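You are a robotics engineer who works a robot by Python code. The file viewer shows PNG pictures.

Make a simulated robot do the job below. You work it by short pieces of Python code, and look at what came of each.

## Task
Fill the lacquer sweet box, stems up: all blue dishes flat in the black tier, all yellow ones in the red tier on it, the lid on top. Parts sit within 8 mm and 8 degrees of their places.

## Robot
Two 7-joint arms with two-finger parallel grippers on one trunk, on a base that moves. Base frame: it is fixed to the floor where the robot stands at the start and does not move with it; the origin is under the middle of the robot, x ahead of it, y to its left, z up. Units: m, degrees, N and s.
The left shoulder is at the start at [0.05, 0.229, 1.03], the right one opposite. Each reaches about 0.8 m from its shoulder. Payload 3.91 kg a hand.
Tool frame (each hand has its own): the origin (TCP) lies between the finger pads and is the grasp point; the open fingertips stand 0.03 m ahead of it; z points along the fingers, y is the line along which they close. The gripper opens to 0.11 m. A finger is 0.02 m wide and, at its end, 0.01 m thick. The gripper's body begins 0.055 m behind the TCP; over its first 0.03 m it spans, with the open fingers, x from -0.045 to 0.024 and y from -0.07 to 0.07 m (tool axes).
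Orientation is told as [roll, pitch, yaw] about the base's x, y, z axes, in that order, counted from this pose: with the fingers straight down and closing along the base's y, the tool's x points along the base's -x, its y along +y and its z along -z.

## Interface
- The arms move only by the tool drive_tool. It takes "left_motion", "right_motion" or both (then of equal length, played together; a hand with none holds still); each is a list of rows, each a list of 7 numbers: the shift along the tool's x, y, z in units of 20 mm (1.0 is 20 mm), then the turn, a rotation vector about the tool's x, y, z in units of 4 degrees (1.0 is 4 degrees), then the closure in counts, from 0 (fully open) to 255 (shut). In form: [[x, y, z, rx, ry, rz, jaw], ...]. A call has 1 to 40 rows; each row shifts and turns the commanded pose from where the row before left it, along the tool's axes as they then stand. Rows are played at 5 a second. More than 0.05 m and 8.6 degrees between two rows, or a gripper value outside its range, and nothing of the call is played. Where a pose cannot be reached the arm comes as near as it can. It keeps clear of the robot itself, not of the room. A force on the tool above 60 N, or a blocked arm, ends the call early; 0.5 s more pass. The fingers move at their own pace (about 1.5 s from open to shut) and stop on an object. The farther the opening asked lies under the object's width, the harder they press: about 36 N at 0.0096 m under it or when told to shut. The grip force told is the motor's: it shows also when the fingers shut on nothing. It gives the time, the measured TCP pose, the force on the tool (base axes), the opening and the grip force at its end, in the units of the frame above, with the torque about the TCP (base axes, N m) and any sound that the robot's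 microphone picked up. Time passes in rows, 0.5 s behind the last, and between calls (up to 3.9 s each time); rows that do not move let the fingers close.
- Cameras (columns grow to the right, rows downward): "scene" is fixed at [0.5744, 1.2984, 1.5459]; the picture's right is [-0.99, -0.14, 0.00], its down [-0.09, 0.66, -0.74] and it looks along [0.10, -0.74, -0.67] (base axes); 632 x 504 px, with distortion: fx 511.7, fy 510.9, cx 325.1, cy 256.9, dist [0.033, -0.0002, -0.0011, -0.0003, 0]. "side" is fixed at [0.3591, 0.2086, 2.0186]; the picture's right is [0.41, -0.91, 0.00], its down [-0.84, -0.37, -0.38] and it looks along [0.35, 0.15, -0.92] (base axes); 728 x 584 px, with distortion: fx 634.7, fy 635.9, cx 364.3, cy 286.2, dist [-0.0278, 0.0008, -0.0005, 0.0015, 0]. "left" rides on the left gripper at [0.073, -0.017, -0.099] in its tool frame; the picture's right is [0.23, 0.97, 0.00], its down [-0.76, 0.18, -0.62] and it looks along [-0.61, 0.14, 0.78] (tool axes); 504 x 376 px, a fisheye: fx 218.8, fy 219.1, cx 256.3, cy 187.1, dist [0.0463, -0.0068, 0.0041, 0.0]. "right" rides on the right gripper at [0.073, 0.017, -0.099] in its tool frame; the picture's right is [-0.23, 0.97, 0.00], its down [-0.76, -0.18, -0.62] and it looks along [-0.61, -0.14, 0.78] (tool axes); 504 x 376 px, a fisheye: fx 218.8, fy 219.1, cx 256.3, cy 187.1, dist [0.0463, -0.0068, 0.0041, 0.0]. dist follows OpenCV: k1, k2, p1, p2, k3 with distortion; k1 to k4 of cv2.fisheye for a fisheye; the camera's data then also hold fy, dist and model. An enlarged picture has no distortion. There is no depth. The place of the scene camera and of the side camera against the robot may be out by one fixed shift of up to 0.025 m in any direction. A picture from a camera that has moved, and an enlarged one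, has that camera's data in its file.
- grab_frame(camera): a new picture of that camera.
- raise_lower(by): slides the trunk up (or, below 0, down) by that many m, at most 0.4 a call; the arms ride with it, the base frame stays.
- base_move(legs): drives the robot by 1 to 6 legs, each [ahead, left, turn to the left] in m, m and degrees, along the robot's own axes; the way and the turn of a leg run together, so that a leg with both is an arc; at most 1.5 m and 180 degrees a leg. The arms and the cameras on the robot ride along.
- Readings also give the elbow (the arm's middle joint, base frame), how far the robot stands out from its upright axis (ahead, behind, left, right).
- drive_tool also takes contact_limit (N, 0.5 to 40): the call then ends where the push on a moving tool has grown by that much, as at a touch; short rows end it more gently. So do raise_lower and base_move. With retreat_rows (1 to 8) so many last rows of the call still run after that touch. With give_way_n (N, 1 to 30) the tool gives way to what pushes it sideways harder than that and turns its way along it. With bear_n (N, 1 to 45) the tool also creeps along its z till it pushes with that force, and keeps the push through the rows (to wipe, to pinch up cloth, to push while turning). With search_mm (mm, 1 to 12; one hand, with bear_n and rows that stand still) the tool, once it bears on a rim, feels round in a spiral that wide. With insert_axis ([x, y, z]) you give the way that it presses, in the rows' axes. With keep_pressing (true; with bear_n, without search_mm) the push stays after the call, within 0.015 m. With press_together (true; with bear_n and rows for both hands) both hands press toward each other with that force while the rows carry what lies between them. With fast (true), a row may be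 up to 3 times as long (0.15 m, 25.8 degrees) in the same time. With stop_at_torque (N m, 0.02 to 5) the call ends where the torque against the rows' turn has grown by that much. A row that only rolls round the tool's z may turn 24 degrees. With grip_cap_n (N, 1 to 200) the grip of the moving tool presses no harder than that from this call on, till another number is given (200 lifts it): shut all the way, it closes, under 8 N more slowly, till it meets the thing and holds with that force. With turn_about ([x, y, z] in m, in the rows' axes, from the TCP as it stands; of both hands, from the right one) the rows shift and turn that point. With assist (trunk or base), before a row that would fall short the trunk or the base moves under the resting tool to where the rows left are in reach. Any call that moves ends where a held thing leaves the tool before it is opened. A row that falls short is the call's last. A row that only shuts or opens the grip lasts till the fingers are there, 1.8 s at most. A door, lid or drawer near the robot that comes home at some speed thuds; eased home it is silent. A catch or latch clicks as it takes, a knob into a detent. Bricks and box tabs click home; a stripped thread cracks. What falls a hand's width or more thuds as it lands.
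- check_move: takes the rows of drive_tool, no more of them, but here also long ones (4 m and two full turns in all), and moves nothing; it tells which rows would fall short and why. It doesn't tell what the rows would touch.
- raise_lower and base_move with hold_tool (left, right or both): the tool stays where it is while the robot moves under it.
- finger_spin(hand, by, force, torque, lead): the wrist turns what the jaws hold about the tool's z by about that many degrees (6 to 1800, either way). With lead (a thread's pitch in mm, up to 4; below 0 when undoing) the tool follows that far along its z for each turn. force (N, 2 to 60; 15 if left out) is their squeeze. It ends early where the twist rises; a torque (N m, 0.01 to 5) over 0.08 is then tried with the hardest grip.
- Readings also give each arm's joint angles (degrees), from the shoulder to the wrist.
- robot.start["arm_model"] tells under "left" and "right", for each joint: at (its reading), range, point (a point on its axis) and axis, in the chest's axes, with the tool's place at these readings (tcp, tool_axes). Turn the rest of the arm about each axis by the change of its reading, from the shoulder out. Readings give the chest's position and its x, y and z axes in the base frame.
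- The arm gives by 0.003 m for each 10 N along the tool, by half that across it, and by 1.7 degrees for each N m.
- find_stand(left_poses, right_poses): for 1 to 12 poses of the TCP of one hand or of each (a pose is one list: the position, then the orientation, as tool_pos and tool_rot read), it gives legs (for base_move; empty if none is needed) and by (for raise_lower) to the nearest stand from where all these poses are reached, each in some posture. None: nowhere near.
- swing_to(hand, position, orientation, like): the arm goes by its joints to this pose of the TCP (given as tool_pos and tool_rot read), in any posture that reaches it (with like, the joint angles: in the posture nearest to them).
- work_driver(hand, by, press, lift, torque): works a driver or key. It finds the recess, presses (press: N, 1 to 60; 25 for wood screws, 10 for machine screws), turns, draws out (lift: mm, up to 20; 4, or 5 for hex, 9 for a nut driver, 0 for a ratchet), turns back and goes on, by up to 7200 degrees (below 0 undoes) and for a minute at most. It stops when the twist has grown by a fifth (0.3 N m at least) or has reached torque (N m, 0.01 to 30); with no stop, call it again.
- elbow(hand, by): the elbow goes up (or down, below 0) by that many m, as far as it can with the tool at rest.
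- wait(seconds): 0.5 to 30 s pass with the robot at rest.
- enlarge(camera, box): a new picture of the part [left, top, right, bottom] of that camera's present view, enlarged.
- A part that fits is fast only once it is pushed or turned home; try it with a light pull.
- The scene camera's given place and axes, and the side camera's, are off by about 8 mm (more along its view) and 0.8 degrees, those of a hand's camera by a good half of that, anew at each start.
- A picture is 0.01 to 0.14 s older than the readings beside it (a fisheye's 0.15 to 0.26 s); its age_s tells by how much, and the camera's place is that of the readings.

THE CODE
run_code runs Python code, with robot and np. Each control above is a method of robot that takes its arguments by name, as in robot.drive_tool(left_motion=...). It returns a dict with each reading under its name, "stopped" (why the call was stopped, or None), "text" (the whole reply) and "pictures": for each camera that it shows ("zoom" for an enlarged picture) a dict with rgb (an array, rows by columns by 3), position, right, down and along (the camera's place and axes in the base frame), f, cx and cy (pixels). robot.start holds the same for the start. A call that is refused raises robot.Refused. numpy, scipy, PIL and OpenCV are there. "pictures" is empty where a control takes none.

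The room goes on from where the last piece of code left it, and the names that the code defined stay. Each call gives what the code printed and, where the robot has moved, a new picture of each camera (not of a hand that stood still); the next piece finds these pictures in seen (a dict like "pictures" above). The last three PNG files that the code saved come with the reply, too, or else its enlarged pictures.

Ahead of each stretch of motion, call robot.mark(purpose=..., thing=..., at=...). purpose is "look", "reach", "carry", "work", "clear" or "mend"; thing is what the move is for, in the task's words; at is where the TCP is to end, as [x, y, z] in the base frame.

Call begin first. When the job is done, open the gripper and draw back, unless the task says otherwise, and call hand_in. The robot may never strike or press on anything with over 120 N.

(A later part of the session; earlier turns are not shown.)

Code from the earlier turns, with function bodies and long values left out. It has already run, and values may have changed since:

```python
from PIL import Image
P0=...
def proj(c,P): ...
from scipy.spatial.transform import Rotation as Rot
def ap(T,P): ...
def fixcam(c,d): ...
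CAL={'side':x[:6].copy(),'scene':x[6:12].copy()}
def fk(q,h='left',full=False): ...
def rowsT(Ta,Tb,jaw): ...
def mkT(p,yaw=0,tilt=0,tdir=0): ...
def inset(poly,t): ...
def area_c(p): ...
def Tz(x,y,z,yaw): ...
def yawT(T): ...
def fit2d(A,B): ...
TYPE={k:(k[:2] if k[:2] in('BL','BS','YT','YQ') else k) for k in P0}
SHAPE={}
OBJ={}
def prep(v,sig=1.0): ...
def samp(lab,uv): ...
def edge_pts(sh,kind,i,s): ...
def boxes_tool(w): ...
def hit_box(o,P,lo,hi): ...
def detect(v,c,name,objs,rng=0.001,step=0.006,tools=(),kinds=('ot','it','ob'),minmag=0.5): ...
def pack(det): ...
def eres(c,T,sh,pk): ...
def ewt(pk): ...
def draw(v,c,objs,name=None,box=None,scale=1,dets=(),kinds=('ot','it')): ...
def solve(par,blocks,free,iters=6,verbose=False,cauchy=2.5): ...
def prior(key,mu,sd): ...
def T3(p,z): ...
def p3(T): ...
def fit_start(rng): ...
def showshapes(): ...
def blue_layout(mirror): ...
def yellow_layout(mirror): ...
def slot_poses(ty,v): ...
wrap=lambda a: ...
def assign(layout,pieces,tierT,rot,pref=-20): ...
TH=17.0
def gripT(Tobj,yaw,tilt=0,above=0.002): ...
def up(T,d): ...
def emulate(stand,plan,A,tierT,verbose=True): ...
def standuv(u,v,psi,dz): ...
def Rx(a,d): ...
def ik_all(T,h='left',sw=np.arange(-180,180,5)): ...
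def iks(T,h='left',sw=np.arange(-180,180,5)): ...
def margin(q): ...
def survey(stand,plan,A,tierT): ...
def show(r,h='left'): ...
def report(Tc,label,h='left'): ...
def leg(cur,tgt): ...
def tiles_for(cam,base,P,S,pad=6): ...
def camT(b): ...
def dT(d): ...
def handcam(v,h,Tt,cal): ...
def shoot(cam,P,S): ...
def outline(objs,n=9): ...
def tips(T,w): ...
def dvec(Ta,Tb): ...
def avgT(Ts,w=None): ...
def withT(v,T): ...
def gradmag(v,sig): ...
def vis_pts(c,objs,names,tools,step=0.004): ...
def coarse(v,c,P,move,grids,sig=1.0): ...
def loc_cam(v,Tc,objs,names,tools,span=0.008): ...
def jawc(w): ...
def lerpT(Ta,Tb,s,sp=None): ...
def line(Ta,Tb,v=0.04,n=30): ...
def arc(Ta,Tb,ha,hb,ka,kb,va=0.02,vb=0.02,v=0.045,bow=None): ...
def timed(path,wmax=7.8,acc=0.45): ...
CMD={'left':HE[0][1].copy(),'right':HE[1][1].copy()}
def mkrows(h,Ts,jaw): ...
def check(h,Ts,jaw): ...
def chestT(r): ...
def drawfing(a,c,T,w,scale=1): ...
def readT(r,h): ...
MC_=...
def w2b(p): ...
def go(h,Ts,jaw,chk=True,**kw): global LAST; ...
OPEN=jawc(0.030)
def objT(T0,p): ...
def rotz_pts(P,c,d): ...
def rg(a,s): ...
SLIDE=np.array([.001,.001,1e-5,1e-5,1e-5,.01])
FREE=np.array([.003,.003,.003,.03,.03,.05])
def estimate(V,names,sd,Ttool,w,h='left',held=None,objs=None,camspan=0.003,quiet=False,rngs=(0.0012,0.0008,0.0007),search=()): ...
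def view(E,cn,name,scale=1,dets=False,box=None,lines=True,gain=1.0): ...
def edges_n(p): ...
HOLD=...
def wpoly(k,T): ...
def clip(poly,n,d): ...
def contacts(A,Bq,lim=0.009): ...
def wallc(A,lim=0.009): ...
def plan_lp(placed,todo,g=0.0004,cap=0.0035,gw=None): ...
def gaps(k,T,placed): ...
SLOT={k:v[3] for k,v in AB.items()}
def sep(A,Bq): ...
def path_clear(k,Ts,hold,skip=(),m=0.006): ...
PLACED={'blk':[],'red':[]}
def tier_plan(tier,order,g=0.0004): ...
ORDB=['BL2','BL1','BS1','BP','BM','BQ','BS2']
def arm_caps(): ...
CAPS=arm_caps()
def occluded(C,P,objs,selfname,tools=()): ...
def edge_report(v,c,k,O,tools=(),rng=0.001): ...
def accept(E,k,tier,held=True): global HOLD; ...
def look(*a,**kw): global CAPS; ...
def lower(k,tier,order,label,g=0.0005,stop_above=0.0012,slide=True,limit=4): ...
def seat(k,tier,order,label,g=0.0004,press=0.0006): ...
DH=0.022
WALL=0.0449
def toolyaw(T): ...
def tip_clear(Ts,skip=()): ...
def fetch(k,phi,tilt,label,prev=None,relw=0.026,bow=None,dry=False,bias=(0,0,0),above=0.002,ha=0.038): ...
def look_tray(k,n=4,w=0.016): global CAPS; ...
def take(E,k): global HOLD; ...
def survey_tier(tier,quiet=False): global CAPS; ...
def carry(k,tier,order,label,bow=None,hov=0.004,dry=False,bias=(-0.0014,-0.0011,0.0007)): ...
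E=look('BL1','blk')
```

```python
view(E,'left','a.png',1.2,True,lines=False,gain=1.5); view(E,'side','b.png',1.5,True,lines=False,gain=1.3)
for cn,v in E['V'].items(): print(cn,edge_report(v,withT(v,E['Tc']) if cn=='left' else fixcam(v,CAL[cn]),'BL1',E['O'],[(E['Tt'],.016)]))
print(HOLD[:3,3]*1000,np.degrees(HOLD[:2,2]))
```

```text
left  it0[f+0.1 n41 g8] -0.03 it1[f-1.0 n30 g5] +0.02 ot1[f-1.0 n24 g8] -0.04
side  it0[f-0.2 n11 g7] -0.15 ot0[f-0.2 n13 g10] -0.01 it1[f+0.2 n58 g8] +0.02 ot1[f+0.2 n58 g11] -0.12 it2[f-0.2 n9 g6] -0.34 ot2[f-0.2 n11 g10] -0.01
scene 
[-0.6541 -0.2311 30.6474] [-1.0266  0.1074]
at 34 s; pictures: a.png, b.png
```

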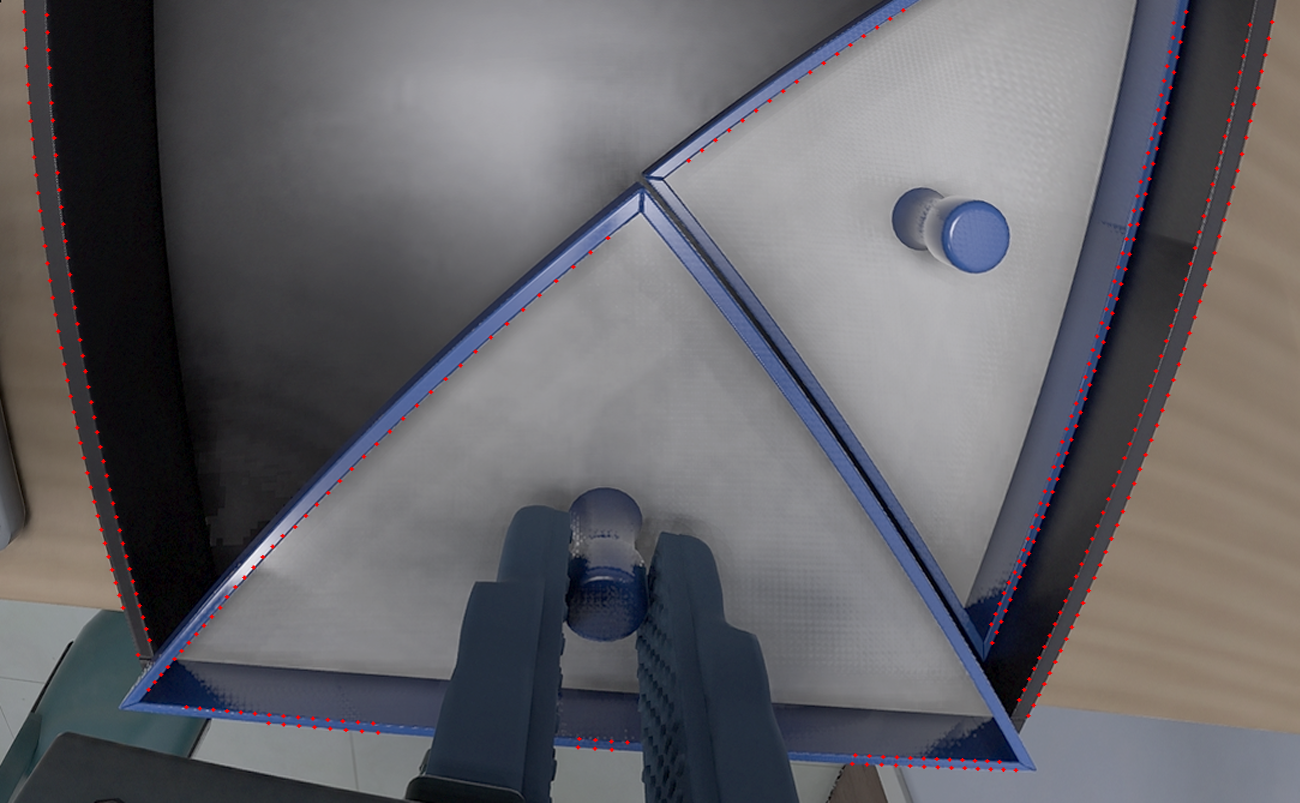

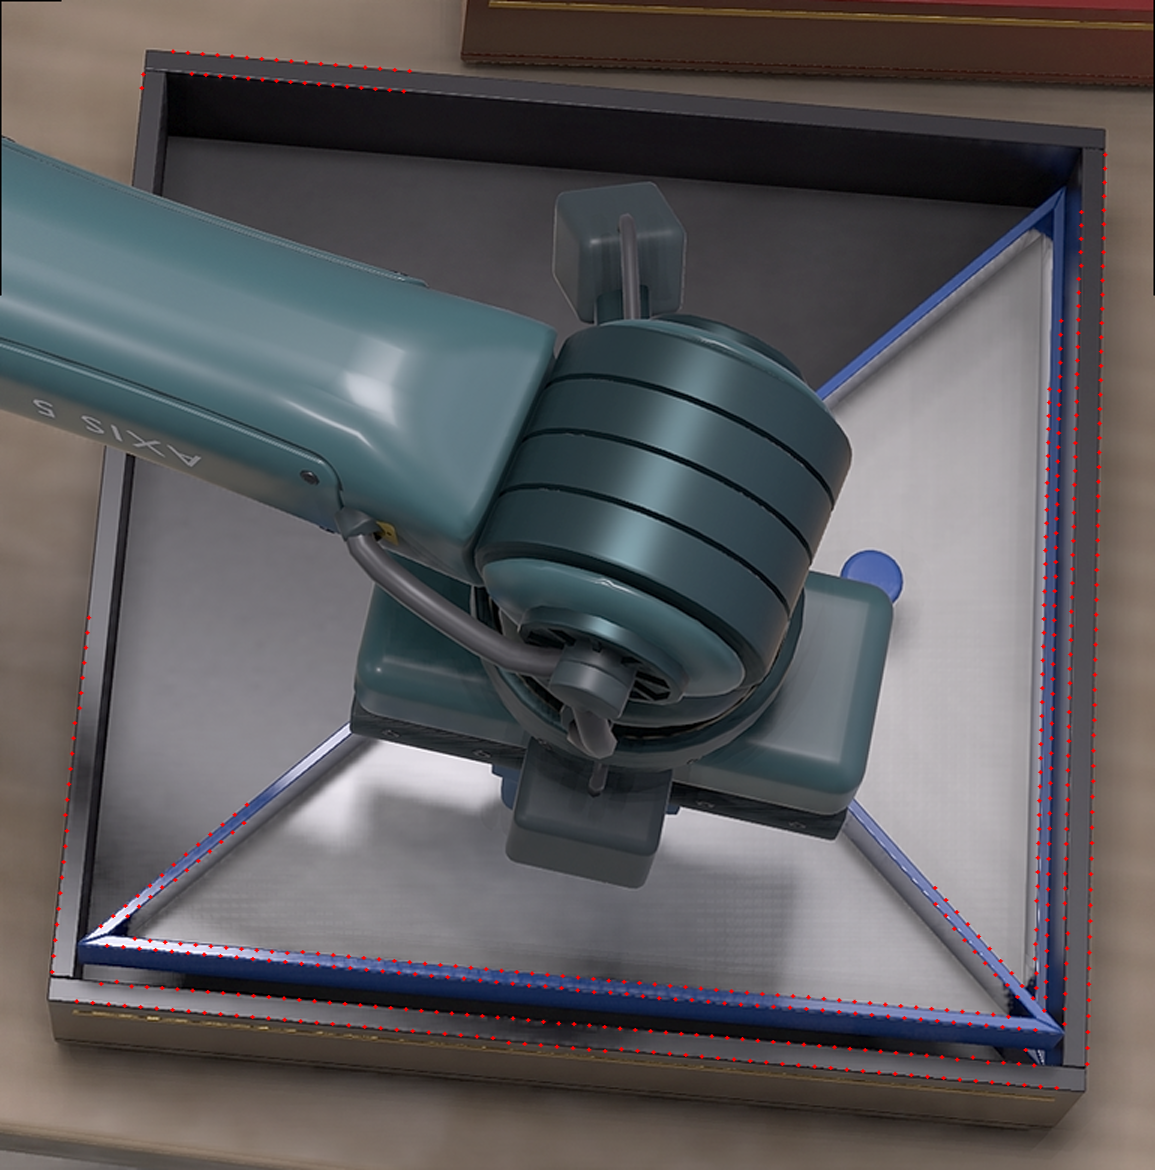

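```python
def detect(v,c,name,objs,rng=0.001,step=0.006,tools=(),kinds=('ot','it','ob'),minmag=0.5):
    lab=prep(v); H,W=lab.shape[:2]; T=objs[name]; sh=SHAPE[TYPE[name]]; p=sh['poly']; out=[]
    o=ap(np.linalg.inv(T),c['position'])[0]
    for i in range(len(p)):
        e=p[(i+1)%len(p)]-p[i]; L=np.linalg.norm(e); n=np.array([e[1],-e[0]])/L
        facing=(o[:2]-p[i])@n/max(o[2],1e-3); fin=facing+sh['t']/max(o[2],1e-3); band=0.002/sh['h']
        for kind in kinds:
            if kind=='ob' and facing<0.15: continue
            if kind=='ot' and 0.05*band<facing<band: continue
            if kind=='it' and -band<fin<-0.05*band: continue
            m=0.007/L; s=np.linspace(m,1-m,max(3,int(L/step)))
            P=ap(T,edge_pts(sh,kind,i,s)); ok=~occluded(c['position'],P,objs,name,tools)
            ok&=((P-c['position'])@c['along'])>0.02
            uv=proj(c,P); uv2=proj(c,ap(T,edge_pts(sh,kind,i,s+0.001/L))); tg=uv2-uv; pxl=np.linalg.norm(tg,axis=1); tg/=pxl[:,None]; nn=np.c_[-tg[:,1],tg[:,0]]
            uv3=proj(c,P+T[:3,:3]@np.r_[n,0]*0.001); pxn=np.abs(((uv3-uv)*nn).sum(1))
            ok&=(uv[:,0]>8)&(uv[:,0]<W-8)&(uv[:,1]>8)&(uv[:,1]<H-8)
            for j in np.where(ok)[0]:
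                R=max(1.5,rng*1000*pxn[j]); ds=np.arange(-np.ceil(R)-1,np.ceil(R)+1.01,0.5); al=np.linspace(-2,2,7)*pxl[j]
                G=uv[j]+ds[:,None,None]*nn[j]+al[None,:,None]*tg[j]
                pr=samp(lab,G).mean(1); g=np.linalg.norm(pr[2:]-pr[:-2],axis=1); dd=ds[1:-1]
                k=np.argmax(g)
                if k==0 or k==len(g)-1 or g[k]<minmag: continue
                off=dd[k]+0.5*0.5*(g[k-1]-g[k+1])/(g[k-1]-2*g[k]+g[k+1])
                out.append((kind,i,s[j],uv[j]+off*nn[j],nn[j],g[k],pxn[j],facing))
    return out
def boxes_tool(w):
    B=[]
    for sg in(-1,1):
        y=sorted([sg*(w/2-0.001),sg*(w/2+0.012)]); B.append(([-.012,y[0],-.06],[.012,y[1],.032]))
        y=sorted([sg*(w/2-0.001),sg*(w/2+0.017)]); B.append(([-.013,y[0],-.06],[.013,y[1],.008]))
    B.append(([-.048,-.072,-.125],[.024,.072,-.0545])); B.append(([-.055,-.06,-.30],[.055,.06,-.125])); B.append(([.06,-.04,-.135],[.10,.005,-.102]))
    return B
O=dict(E['O']); O['BL1']=Tz(O['BL1'][0,3],O['BL1'][1,3],O['BL1'][2,3]-0.0009,yawT(O['BL1']))
E=estimate(E['V'],E['names'],{'BL1':FREE,'blk':SLIDE,'BL2':SLIDE},E['Tt'],0.016,held='BL1',objs=O); accept(E,'BL1','blk'); print(HOLD[:3,3]*1000,np.degrees(HOLD[:2,2]))
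for cn,v in E['V'].items(): print(cn,edge_report(v,withT(v,E['Tc']) if cn=='left' else fixcam(v,CAL[cn]),'BL1',E['O'],[(E['Tt'],.016)]))
o,pl=tier_plan('blk',ORDB); print({m:round(float(v[2])*1000,2) for m,v in o.items()},gaps('BL1',o['BL1'][1],pl),gaps('BL1',o['BL1'][0],pl))
```

```text
tool-cmd mm [ 0.15 -0.02  0.01] deg [ 0.03 -0.    0.01] med 0.35
   BL1 d [0.   0.06 0.81][ 0.32 -1.21  0.02]  left n154 0.03mm side n160 0.12mm
   blk d [-0.01  0.02  0.  ][ 0.    0.   -0.01]  left n179 0.05mm side n327 0.23mm scene n262 0.28mm
   BL2 d [0.12 0.04 0.  ][ 0.    0.   -0.02]  left n152 0.10mm side n89 0.13mm scene n101 0.12mm
   BL1 underside above floor 48.3 tilt [-1.25  0.1 ] gaps {'wall': [3.2, 3.1, 3.4, 1.4], 'BL2': [1.6, 2.1]}
[-0.7857 -0.3158 30.745 ] [-1.0639  0.1014]
left  it0[f+0.1 n41 g8] -0.01 it1[f-1.0 n36 g5] +0.02 ot1[f-1.0 n36 g7] -0.03 it2[f+0.0 n41 g6] -0.01
side  it0[f-0.2 n11 g7] -0.18 ot0[f-0.2 n13 g10] -0.03 it1[f+0.2 n58 g8] +0.01 ot1[f+0.2 n58 g11] -0.13 it2[f-0.2 n9 g6] -0.31 ot2[f-0.2 n11 g10] +0.03
scene 
{'BL1': 2.03, 'BS1': 3.5, 'BP': 3.5, 'BM': 1.91, 'BQ': 1.91, 'BS2': 1.94} {'wall': [2.0, 2.0, 2.8, 2.0], 'BL2': [2.0, 2.4]} {'wall': [0.4, 0.4, 3.2, 1.5], 'BL2': [3.5, 3.9]}
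at 34 s; pictures: none, as the robot has not moved
```

```python
def estimate(V,names,sd,Ttool,w,h='left',held=None,objs=None,camspan=0.003,quiet=False,rngs=(0.0012,0.0008,0.0007),search=(),hold=None,gp=(0,0,0.009),gsd=0.00004):
    O=dict(objs or OBJ); O0=dict(O); Tc=Ttool@MC_[h]; Tc0=Tc.copy(); tools=[(Ttool,w)]; v=V.get(h); Mi=np.linalg.inv(MC_[h])
    if v is not None:
        c=withT(v,Tc); stat=[k for k in names if k!=held and k not in search]
        P=vis_pts(c,O,stat,tools); s,d=coarse(v,c,P,lambda P,d:P-d,[rg(camspan,.0006),rg(camspan,.0006),rg(.003,.001)],1.5); Tc[:3,3]+=d
        if held and hold is not None: O[held]=O[held].copy(); O[held][:3,3]+=d
        c=withT(v,Tc)
        for k in([held] if held else [])+list(search):
            P=vis_pts(c,O,[k],tools,0.003); cen=O[k][:3,3]; sp=0.0012 if(k==held and hold is not None) else 0.003
            s,d=coarse(v,c,P,lambda P,d:rotz_pts(P,cen,np.array(d)),[rg(sp,.0006),rg(sp,.0006),[0],rg(3,.5)],1.5)
            O[k]=objT(O[k],np.r_[d[:3],0,0,np.radians(d[3])])
    par={'cam':dvec(Tc0,Tc)*np.r_[[.001]*3,[np.pi/180]*3]}
    for k in names: par[k]=np.r_[(O[k]-O0[k])[:3,3],Rot.from_matrix(O[k][:3,:3]@O0[k][:3,:3].T).as_rotvec()]
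    for rng in rngs:
        B=[prior('cam',0,[.002]*3+[.003]*3)]; DET={}; Tc=Tc0@dT(par['cam']); tools=[(Tc@Mi,w)]
        if hold is not None:
            def hf(d,p):
                Hn=np.linalg.inv(Tc0@dT(d)@Mi)@objT(O0[held],p)
                return np.r_[(ap(Hn,gp)-ap(hold,gp))[0]/gsd,Rot.from_matrix(hold[:3,:3].T@Hn[:3,:3]).as_rotvec()/[.003,.003,.01]]
            B.append((['cam',held],hf,False))
        for k in names:
            if k in sd: B.append(prior(k,0,sd[k]))
            for cn,vv in V.items():
                if vv is None: continue
                c=withT(vv,Tc) if cn==h else fixcam(vv,CAL[cn])
                det=detect(vv,c,k,O,rng,0.004,tools,kinds=('ot','it')); DET[(cn,k)]=det; pk=pack(det)
                if not pk: continue
                px=np.concatenate([a[:,6] for a in pk.values()])
                wt=ewt(pk)/np.hypot(0.3,0.08*px)*(0.5 if TYPE[k]=='tier' else 1)*(1 if cn==h else 0.5)
                if cn==h: B.append((['cam',k],lambda d,p,k=k,pk=pk,wt=wt,vv=vv:eres(withT(vv,Tc0@dT(d)),objT(O0[k],p),SHAPE[TYPE[k]],pk)*wt,True))
                else: B.append(([k],lambda p,k=k,pk=pk,wt=wt,c=c:eres(c,objT(O0[k],p),SHAPE[TYPE[k]],pk)*wt,True))
        o=solve(par,B,['cam']+[k for k in names if k in sd])
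        for k in names: O[k]=objT(O0[k],par[k])
    Tc=Tc0@dT(par['cam']); Tt=Tc@Mi
    if not quiet:
        if v is not None: print('tool-cmd mm',((Tt-Ttool)[:3,3]*1000).round(2),'deg',np.degrees(Rot.from_matrix(Tt[:3,:3]@Ttool[:3,:3].T).as_rotvec()).round(2),'med',round(o['med'],2))
        if hold is not None: print('   slip',dvec(hold,np.linalg.inv(Tt)@O[held]).round(2))
        for k in names:
            s=''
            for cn,vv in V.items():
                pk=pack(DET.get((cn,k),[]))
                if pk:
                    c=withT(vv,Tc) if cn==h else fixcam(vv,CAL[cn]); px=np.concatenate([a[:,6] for a in pk.values()])
                    s+=' %s n%d %.2f'%(cn,len(px),np.median(np.abs(eres(c,O[k],SHAPE[TYPE[k]],pk))/px))
            print('  ',k,('d '+str((par[k][:3]*1000).round(1))+' %.2f'%np.degrees(par[k][5])) if k in sd else 'fixed',s)
    return dict(Tt=Tt,Tc=Tc,O=O,DET=DET,V=V,names=names,h=h,o=o)
def look(k,tier,w=0.016,quiet=False,search=()):
    global CAPS
    CAPS=arm_caps(); O=dict(OBJ); O[k]=CMD['left']@HOLD
    nm=[k,tier]+[m for m in PLACED[tier] if m!=k]; Pn=outline({m:O[m] for m in nm})
    V={'left':shoot('left',Pn,3),'side':shoot('side',Pn,5),'scene':shoot('scene',Pn,5)}
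    sd={m:SLIDE for m in nm}; sd[k]=FREE; Image.fromarray(V['left']['rgb'][::2,::2]).save('a.png')
    return estimate(V,nm,sd,CMD['left'],w,held=k,objs=O,quiet=quiet,hold=HOLD,camspan=0.0036,search=search)
def look_tray(k,n=4,w=0.016):
    global CAPS
    CAPS=arm_caps()
    rest=[m for m in P0 if m!=k and m not in PLACED['blk']+PLACED['red']]; cam=(CMD['left']@MC_['left'])[:3,3]
    rest=sorted(rest,key=lambda m:np.linalg.norm((OBJ[m][:3,3]-cam)[:2]))[:n]; nm=[k]+rest; Pn=outline({m:OBJ[m] for m in nm})
    V={'left':shoot('left',Pn,3),'side':shoot('side',Pn,5),'scene':shoot('scene',Pn,5)}; sd={m:SLIDE for m in rest}; sd[k]=np.array([.003,.003,.00005,.001,.001,.05])
    E=estimate(V,nm,sd,CMD['left'],w,held=k,camspan=0.004); Image.fromarray(V['left']['rgb'][::2,::2]).save('a.png'); return E
H0=HOLD.copy(); H0[:3,3]=[-0.00088,-0.00025,0.0316]; zt=np.array([0,0,-1.]); ax=np.cross(H0[:3,2],zt); H0[:3,:3]=Rot.from_rotvec(ax).as_matrix()@H0[:3,:3]
O=dict(E['O']); O['BL1']=E['Tt']@H0
E=estimate(E['V'],E['names'],{'BL1':FREE,'blk':SLIDE,'BL2':SLIDE},E['Tt'],0.016,held='BL1',objs=O,hold=H0); accept(E,'BL1','blk'); print(HOLD[:3,3]*1000,np.degrees(HOLD[:2,2]))
for cn,v in E['V'].items(): print(cn,edge_report(v,withT(v,E['Tc']) if cn=='left' else fixcam(v,CAL[cn]),'BL1',E['O'],[(E['Tt'],.016)]))
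```

```text
tool-cmd mm [0.12 0.05 0.01] deg [-0. -0. -0.] med 0.37
   slip [-0.02 -0.01  0.01 -0.09  0.15 -0.01]
   BL1 d [0.1 0.  0. ] -0.02  left n154 0.04 side n160 0.12
   blk d [ 0. -0.  0.] -0.00  left n179 0.05 side n327 0.23 scene n262 0.27
   BL2 d [0.1 0.  0. ] -0.00  left n152 0.10 side n89 0.13 scene n100 0.19
   BL1 underside above floor 47.5 tilt [-0.35  0.1 ] gaps {'wall': [3.3, 3.1, 3.3, 1.4], 'BL2': [1.6, 2.2]}
[-0.8611 -0.2479 31.5855] [-0.1729 -0.0147]
left  it0[f+0.1 n41 g8] -0.02 it1[f-1.0 n36 g5] +0.04 ot1[f-1.0 n36 g7] -0.04 it2[f+0.0 n41 g6] -0.00
side  it0[f-0.2 n11 g7] -0.10 ot0[f-0.2 n13 g10] +0.08 it1[f+0.2 n58 g8] +0.02 ot1[f+0.2 n58 g11] -0.11 it2[f-0.3 n9 g6] +0.21 ot2[f-0.3 n11 g10] +0.12
scene
at 34 s; pictures: none, as the robot has not moved
```

```python
r=lower('BL1','blk',ORDB,'second big blue triangle dish',stop_above=0.0015,g=0.0006)
E=look('BL1','blk'); accept(E,'BL1','blk')
```

```text
room 2.07 corr mm [-0.7 -0.9 -0. ] final gaps {'wall': [0.6, 0.6, 3.0, 1.8], 'BL2': [3.3, 3.7]}
t 37.2 stopped None | left [0.6452, 0.2525, 0.8675] [-0.2, -0.2, -168.8] F [1.6, 0.4, -2.0] M [0.04, -0.1, 0.02] w 0.0154 23.0
   q [61.2, 18.8, -77.7, 94.3, -116.7, 94.1, 98.9] elbow [0.6176, 0.5537, 1.0498] chest [0.2285, 0.3405, 1.1876] base [0.2303, 0.3387, -15.9]
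    ["left joints allow a turn about the tool's z of: [270.0, -90.0]"]
   rows 14 meas-cmd mm [-1.9 -1.1  1.7] deg [ 0.18  0.06 -0.03]
tool-cmd mm [-0.04 -0.39  1.4 ] deg [0.03 0.04 0.05] med 0.35
   slip [-0.01 -0.03 -0.   -0.13  0.14  0.01]
   BL1 d [-0.  -0.4  1.4] 0.07  left n153 0.04 side n44 0.11
   blk d [0.1 0.  0. ] 0.01  left n200 0.05 side n409 0.20 scene n249 0.25
   BL2 d [0. 0. 0.] 0.01  left n144 0.11 side n132 0.09 scene n109 0.23
   BL1 underside above floor 2.9 tilt [-0.16 -0.03] gaps {'wall': [0.2, 0.4, 2.7, 2.1], 'BL2': [3.3, 3.5]}
at 37 s; pictures: scene, left, side, a.png
```

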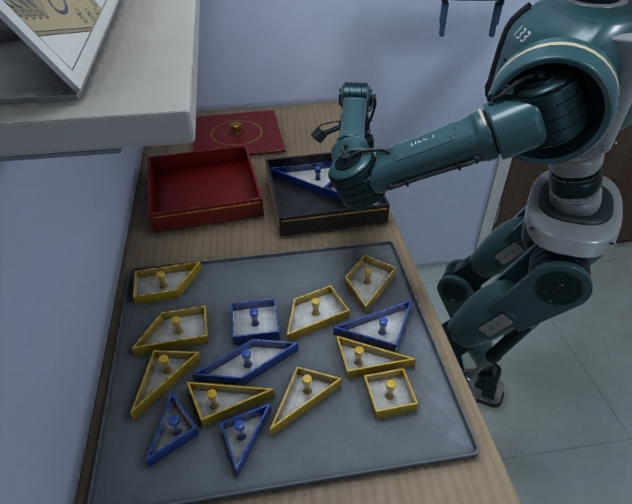

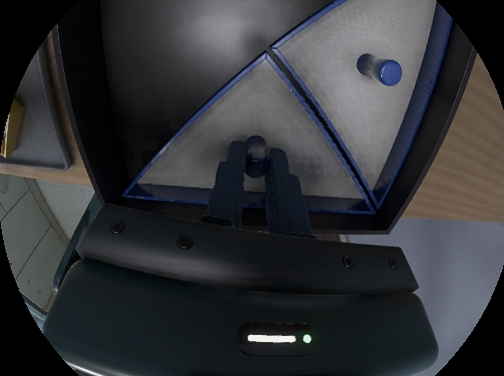

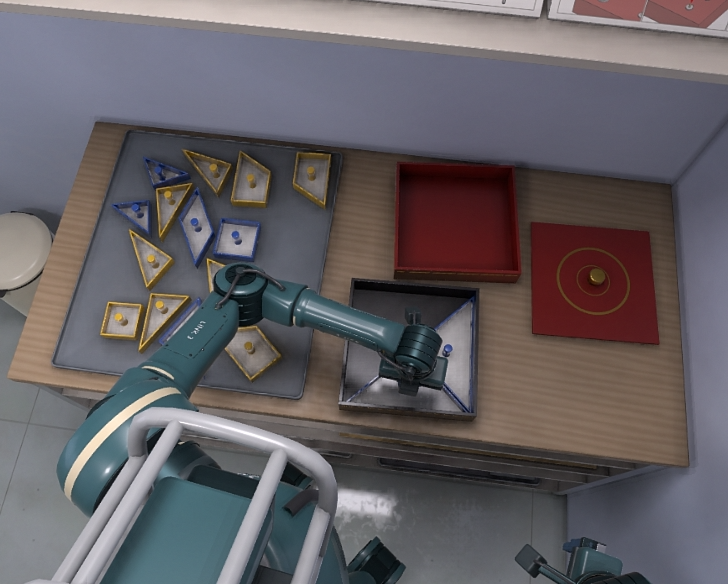

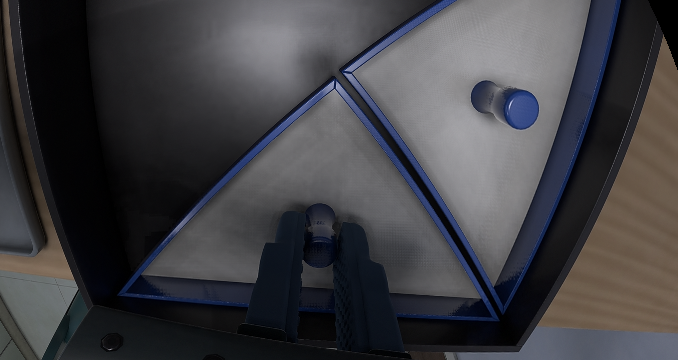

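```python
def seat(k,tier,order,label,g=0.0004,press=0.0004,sag=0.0005):
    o,pl=tier_plan(tier,order,g); Tfin=o[k][0]; Hi=np.linalg.inv(HOLD); zf=-WALL+DH
    lev=lambda T,z: OBJ[tier]@Tz(T[0,3],T[1,3],z,yawT(T))@Hi
    z0=(np.linalg.inv(OBJ[tier])@OBJ[k])[2,3]
    print('corr mm',((lev(Tfin,zf)-CMD['left'])[:3,3]*1000).round(1),'aim',gaps(k,Tfin,pl))
    Ts=[lev(Tfin,zf+0.5*max(z0-zf,0)),lev(Tfin,zf-press)]
    robot.mark(purpose='carry',thing=label,at=w2b(lev(Tfin,zf)[:3,3]))
    r=go('left',Ts+[Ts[-1]]*2,255,contact_limit=8); zc=CMD['left'][2,3]
    E=look(k,tier,quiet=True); accept(E,k,tier); CMD['left'][2,3]=min(CMD['left'][2,3],zc+sag)
    Tl=np.linalg.inv(OBJ[tier])@OBJ[k]
    return r,Tl[2,3]-zf
def placed(k,tier):
    PLACED[tier].append(k); OBJ[k]=Tz(OBJ[k][0,3],OBJ[k][1,3],OBJ[tier][2,3]-WALL+DH,yawT(OBJ[k]))
TB=np.array([0.0014,0.0011,0])
r,hh=seat('BL1','blk',ORDB,'second big blue triangle dish')
if hh<0.001:
    placed('BL1','blk')
    fetch('BS1',188,22,'small blue triangle dish',dry=True,bias=TB)
```

```text
corr mm [-0.   0.6 -2.9] aim {'wall': [0.4, 0.4, 3.3, 1.5], 'BL2': [3.5, 3.9]}
t 38.2 stopped None | left [0.6448, 0.2521, 0.8649] [-0.2, -0.3, -168.9] F [4.2, 2.2, -1.0] M [-0.04, -0.05, -0.02] w 0.0154 23.8
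   q [61.0, 18.9, -77.9, 94.1, -116.9, 93.7, 98.7] elbow [0.6124, 0.5497, 1.0465] chest [0.2286, 0.3406, 1.1876] base [0.2303, 0.3387, -15.9]
    ["left joints allow a turn about the tool's z of: [270.0, -90.0]"]
   rows 4 meas-cmd mm [-2.2 -1.7  1. ] deg [ 0.21 -0.02 -0.13]
   BL1 underside above floor 0.2 tilt [-0.26  0.01] gaps {'wall': [0.2, 0.4, 2.9, 1.9], 'BL2': [3.4, 3.7]}
BS1 rows 22 tip clear (0.0211, 'BS1')
every row is in reach
at 38 s; pictures: scene, side, a.png
```

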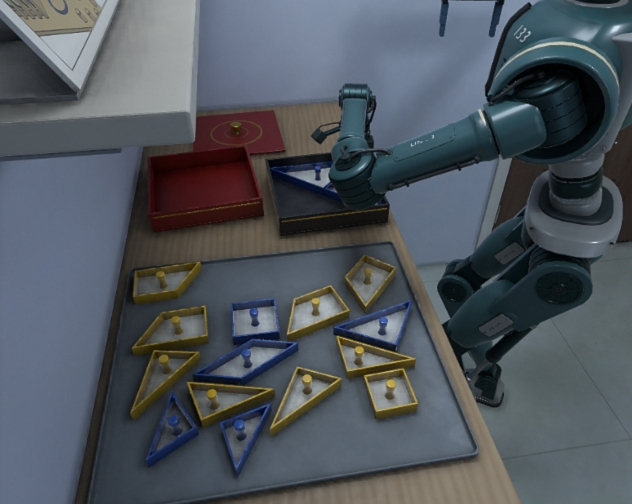

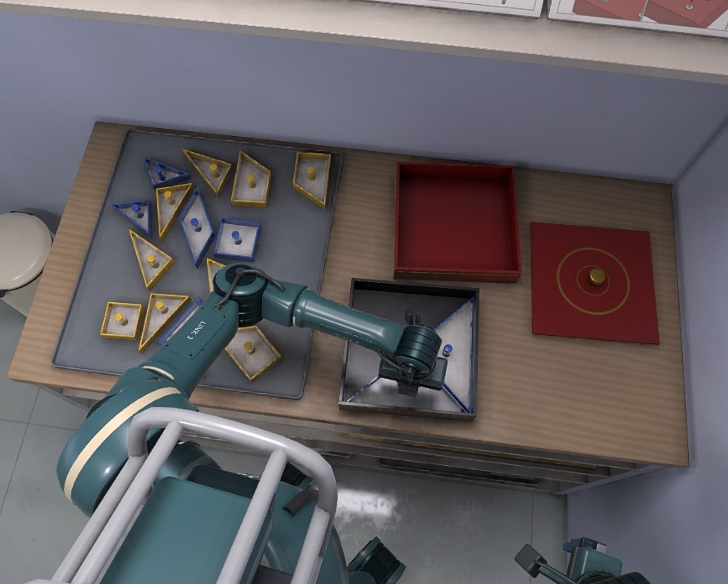

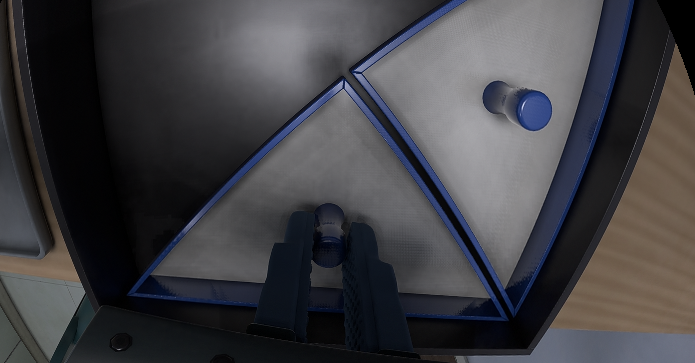

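```python
_contacts=contacts
def closest(A,Bq):
    best=(9,None,None)
    for P,Q,sg in((A,Bq,1),(Bq,A,-1)):
        for a,b in zip(P,np.roll(P,-1,0)):
            t=np.clip((Q-a)@(b-a)/((b-a)@(b-a)),0,1); c=a+np.outer(t,b-a); d=np.linalg.norm(Q-c,axis=1); j=np.argmin(d)
            if d[j]<best[0]: best=(d[j],Q[j],sg*(Q[j]-c[j])/max(d[j],1e-9))
    return best
def contacts(A,Bq,lim=0.009):
    c=_contacts(A,Bq,lim)
    if not c: return c
    X=np.array([q[0] for q in c])
    if np.linalg.norm(X[:,None]-X[None],axis=2).max()<0.012 and min(q[2] for q in c)>0:
        d,x,n=closest(A,Bq); return [(x,n,d)] if d<lim else []
    return c
HALF=0.1196
o,pl=tier_plan('blk',ORDB); print({m:round(float(v[2])*1000,2) for m,v in o.items()})
r=fetch('BS1',188,22,'small blue triangle dish',prev='second big blue triangle dish',bias=TB+[0,0,0.0005])
E=look_tray('BS1')
z=robot.enlarge(camera='scene',box=[125,375,230,470])
```

```text
{'BS1': 3.5, 'BP': 3.5, 'BM': 1.84, 'BQ': 1.84, 'BS2': 2.07}
BS1 rows 22 tip clear (0.0216, 'BS1')
t 38.8 stopped None | left [0.6442, 0.2522, 0.8649] [-0.2, -0.3, -168.9] F [1.3, -0.7, 0.4] M [0.02, -0.04, -0.01] w 0.0266 0.0
   q [60.9, 18.8, -77.9, 94.2, -116.9, 93.7, 98.8] elbow [0.6158, 0.5493, 1.0418] chest [0.2283, 0.3405, 1.1876] base [0.2302, 0.3387, -15.9]
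    ["left joints allow a turn about the tool's z of: [270.0, -90.0]"]
   rows 1 meas-cmd mm [-2.7 -1.2  0.5] deg [ 0.17  0.09 -0.09]
t 45.1 stopped None | left [0.8446, 0.9203, 0.8614] [0.1, 21.8, -155.0] F [-0.5, 0.3, -0.7] M [-0.03, -0.01, -0.04] w 0.0152 21.1
   q [49.7, 72.0, -63.6, 44.2, -94.2, 51.7, 12.7] elbow [0.5059, 0.8003, 1.1234] chest [0.2269, 0.3405, 1.1898] base [0.2303, 0.3387, -15.9]
    ["left joints allow a turn about the tool's z of: [180.0, -160.0]"]
   rows 24 meas-cmd mm [-0.5 -0.9  1. ] deg [-0.17  0.14 -0.04]
tool-cmd mm [-3.87 -1.28 -0.59] deg [ 0.09 -0.01  0.12] med 0.15
   BS1 d [-0.5  1.1 -0. ] 0.24  left n57 0.03 side n8 0.07 scene n77 0.09
   YT2 d [-0. -0. -0.] 0.01  left n21 0.04 side n149 0.02 scene n46 0.02
   BS2 d [0. 0. 0.] 0.02  side n102 0.04 scene n103 0.04
   YT1 d [ 0.  0. -0.] 0.00  left n160 0.03 side n168 0.04 scene n44 0.05
   BP d [ 0. -0.  0.] -0.06  left n13 0.03 side n138 0.04 scene n68 0.06
at 45 s; pictures: scene, left, side, a.png
```

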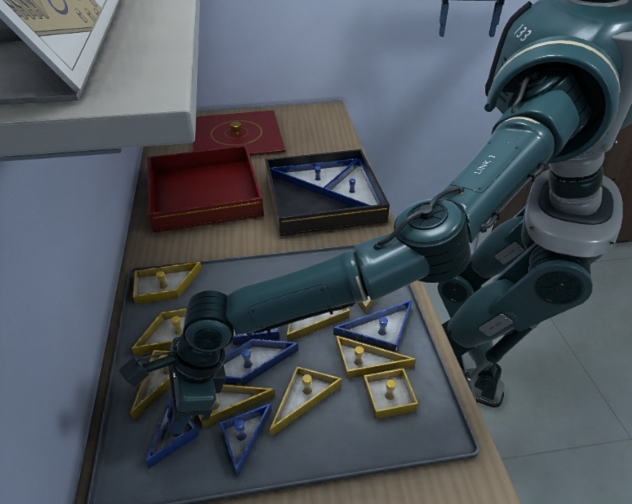

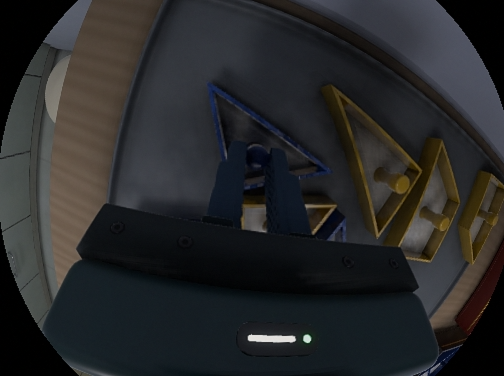

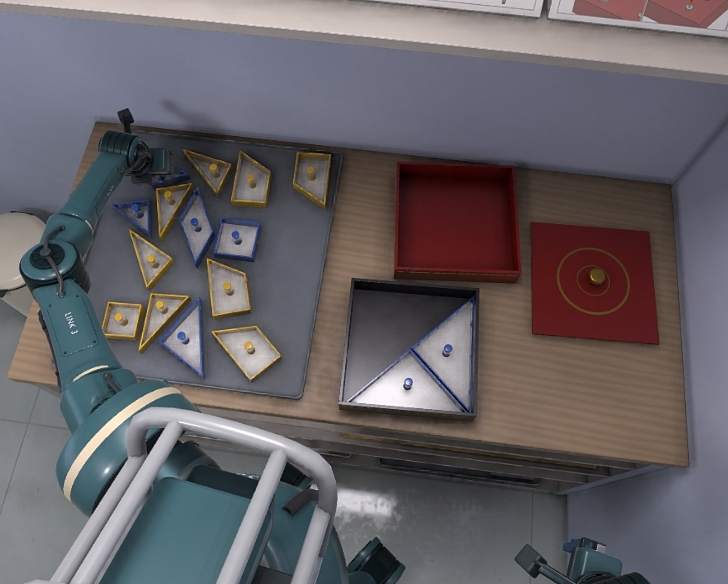

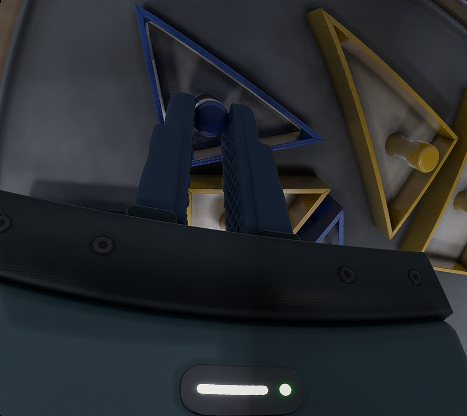

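```python
def drift(p0,p1):
    d=(np.array(p1)-p0); return -np.array([-0.004*d[0]-0.0035*d[1],-0.004*d[1]+0.0035*d[0],0])
def cb(k,tier,dz=0.0012): return drift(CMD['left'][:3,3],(OBJ[tier]@SLOT[k])[:3,3])+[0,0,dz]
def fb(k,dz=0.0003): return drift(CMD['left'][:3,3],OBJ[k][:3,3])+[0,0,dz]
def finger_room(k,tier,Tl,w):
    """side room of the fingers to the tier's walls and the other stems, dish at tier-frame pose Tl on the floor"""
    T=Tz(Tl[0,3],Tl[1,3],-WALL+DH,yawT(Tl))@np.linalg.inv(HOLD)
    P=ap(T,[[x*(.0102 if z>.008 else .0115),s*(w/2+y*(.0105 if z>.008 else .0145)),z] for x in(-1,1) for s in(-1,1) for y in(0,1) for z in np.linspace(-.02,.03,51)])
    a=HALF-np.abs(P[P[:,2]<0.001][:,:2]).max(); Ti=np.linalg.inv(OBJ[tier]); Q=P[P[:,2]<-WALL+DH+0.017]
    b=min([np.linalg.norm(Q[:,:2]-(Ti@OBJ[m])[:2,3],axis=1).min()-0.008 for m in PLACED[tier]]+[1])
    return round(a*1000,1),round(b*1000,1)
take(E,'BS1'); survey_tier('blk')
o,pl=tier_plan('blk',ORDB); print('fingers',finger_room('BS1','blk',o['BS1'][0],0.016),finger_room('BS1','blk',o['BS1'][0],0.024))
r=carry('BS1','blk',ORDB,'small blue triangle dish',bias=cb('BS1','blk'))
E=look('BS1','blk'); accept(E,'BS1','blk')
```

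```text
in hand [-1.75 -0.27 35.43]
   blk d [0. 0. 0.] 0.04  side n496 0.17 scene n486 0.21
   BL2 d [-0.1 -0.1  0. ] 0.00  side n279 0.08 scene n227 0.06
   BL1 d [ 0.1 -0.1  0.2] -0.04  side n163 0.27 scene n248 0.12
     BL2 z 0.3 {'wall': [2.9, 1.5, 0.5, 0.6], 'BL1': [3.2, 3.6]}
     BL1 z 0.2 {'wall': [0.1, 0.0, 2.7, 1.7], 'BL2': [3.2, 3.6]}
fingers (np.float64(8.8), np.float64(68.0)) (np.float64(7.3), np.float64(67.6))
BS1 room {'BS1': 3.5, 'BP': 3.5, 'BM': 1.93, 'BQ': 1.95, 'BS2': 1.99} rows 21 clear (0.0153, 'YT2')
t 49.8 stopped None | left [0.8084, 0.2455, 0.9189] [0.2, 21.7, -138.0] F [0.2, 0.6, -1.3] M [0.05, -0.01, 0.03] w 0.0152 21.1
   q [71.5, 4.6, -75.0, 59.0, -133.3, 98.5, 108.0] elbow [0.6237, 0.4685, 1.0952] chest [0.227, 0.3405, 1.1895] base [0.2303, 0.3387, -15.9]
    ["left joints allow a turn about the tool's z of: [280.0, -70.0]"]
   rows 23 meas-cmd mm [1.2 0.8 2.6] deg [-0.47  0.07 -0.23]
tool-cmd mm [1.97 1.68 1.74] deg [-0.17  0.12 -0.13] med 0.29
   slip [ 0.06 -0.12 -0.09 -0.42 -0.13 -0.04]
   BS1 d [1.9 1.4 1.6] -0.18  left n57 0.19 scene n94 0.07
   blk d [-0. -0.  0.] 0.01  left n259 0.08 side n262 0.27 scene n359 0.21
   BL2 d [ 0.  -0.1  0. ] -0.06  left n31 0.04 side n171 0.05 scene n125 0.10
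   BL1 d [-0.  -0.1  0. ] -0.10  left n21 0.03 side n174 0.09 scene n182 0.10
   BS1 underside above floor 51.7 tilt [0.37 0.51] gaps {'wall': [4.6, 4.1, 6.6], 'BL2': [2.4, 2.2]}
at 50 s; pictures: scene, left, side, a.png
```

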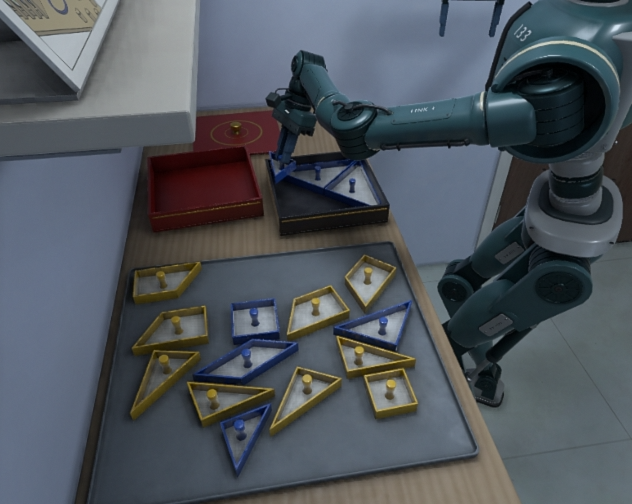

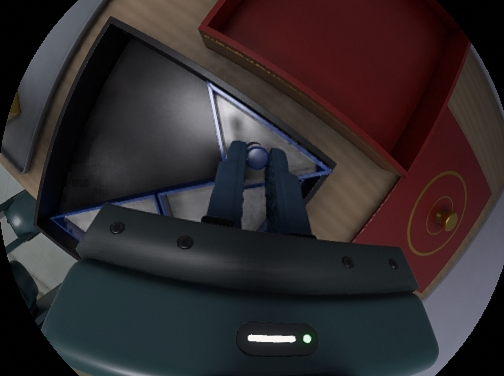

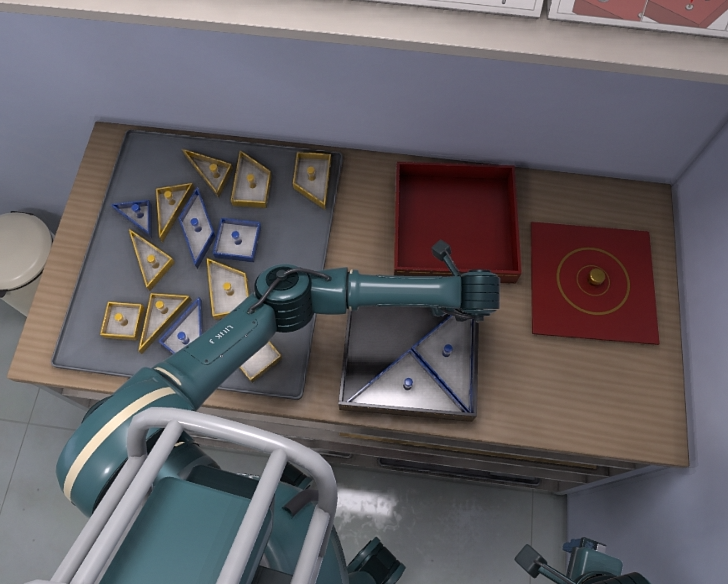

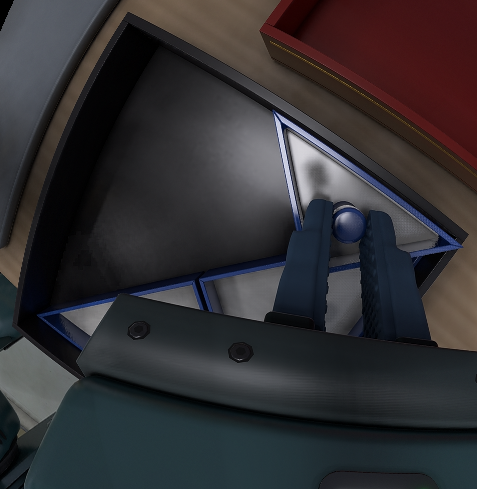

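```python
def levf(k,tier,tol=0.8):
    Tl=np.linalg.inv(OBJ[tier])@OBJ[k]; K=np.linalg.inv(Tz(*Tl[:3,3],yawT(Tl)))@Tl
    if np.degrees(np.hypot(*Tl[:2,2]))>tol: K=np.eye(4)
    Hi=K@np.linalg.inv(HOLD)
    return (lambda T,z: OBJ[tier]@Tz(T[0,3],T[1,3],z,yawT(T))@Hi),Tl[2,3]
def lower(k,tier,order,label,g=0.0006,stop_above=0.0012,slide=True,limit=4,to=None):
    o,pl=tier_plan(tier,order,g); Tfin,Tins,room=o[k]; zf=-WALL+DH; lev,z0=levf(k,tier)
    print('room',round(room*1000,2),'corr mm',((lev(Tins,z0)-CMD['left'])[:3,3]*1000).round(1),'final gaps',gaps(k,Tfin,pl))
    za=z0-0.0012; Ts=[lev(Tins,za)]; zs=zf+(0.007 if to is None else to)
    if za-zs>0.003: Ts.append(lev(Tins,za-0.002)); za-=0.002
    n=max(1,int(np.ceil((za-zs)/0.005))); Ts+=[lev(Tins,z) for z in np.linspace(za,zs,n+1)[1:]]
    if to is None: Ts+=[lerpT(lev(Tins,zs),lev(Tfin,zf+stop_above),s) for s in(0.6,1.0)]
    robot.mark(purpose='carry',thing=label,at=w2b(lev(Tfin,zf)[:3,3]))
    return go('left',Ts+[Ts[-1]]*2,255,contact_limit=limit)
def seat(k,tier,order,label,g=0.0005,press=0.0004,sag=0.0003):
    o,pl=tier_plan(tier,order,g); Tfin=o[k][0]; zf=-WALL+DH; lev,z0=levf(k,tier)
    print('corr mm',((lev(Tfin,zf)-CMD['left'])[:3,3]*1000).round(1),'aim',gaps(k,Tfin,pl))
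    Ts=[lev(Tfin,zf+0.6*max(z0-zf,0)),lev(Tfin,zf-press)]
    robot.mark(purpose='carry',thing=label,at=w2b(lev(Tfin,zf)[:3,3]))
    r=go('left',Ts+[Ts[-1]]*2,255,contact_limit=8); zc=CMD['left'][2,3]
    E=look(k,tier,quiet=True); accept(E,k,tier); CMD['left'][2,3]=min(CMD['left'][2,3],zc+sag)
    Tl=np.linalg.inv(OBJ[tier])@OBJ[k]
    return r,Tl[2,3]-zf
r=lower('BS1','blk',ORDB,'small blue triangle dish')
E=look('BS1','blk'); accept(E,'BS1','blk')
```

```text
room 3.5 corr mm [0.5 1.1 0. ] final gaps {'wall': [0.6, 0.6, 2.0], 'BL2': [1.6, 1.7]}
t 53.0 stopped None | left [0.8131, 0.2424, 0.8667] [0.1, 21.8, -137.9] F [-0.2, 0.1, 0.5] M [0.06, 0.01, 0.0] w 0.0152 21.4
   q [68.1, 1.7, -77.3, 51.1, -135.3, 91.4, 106.8] elbow [0.6147, 0.4579, 1.0759] chest [0.2269, 0.3405, 1.1895] base [0.2303, 0.3387, -15.9]
    ["left joints allow a turn about the tool's z of: [280.0, -70.0]"]
   rows 15 meas-cmd mm [-1.1 -0.7 -0.8] deg [-0.16 -0.07 -0.14]
tool-cmd mm [ 0.34  0.58 -1.  ] deg [-0.06 -0.03 -0.11] med 0.33
   slip [-0.13 -0.06 -0.09 -0.03  0.53 -0.22]
   BS1 d [ 0.2  0.5 -1.1] -0.34  left n57 0.27 scene n62 0.15
   blk d [ 0.  -0.1  0. ] -0.05  left n244 0.09 side n239 0.25 scene n314 0.18
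   BL2 d [-0.  0.  0.] 0.03  left n40 0.06 side n155 0.07 scene n116 0.12
   BL1 d [-0.  -0.1  0. ] -0.06  left n7 0.04 side n185 0.16 scene n164 0.10
   BS1 underside above floor 0.1 tilt [0.76 0.22] gaps {'wall': [0.5, -0.1, 2.5], 'BL2': [2.3, 1.9]}
at 53 s; pictures: scene, left, side, a.png
```

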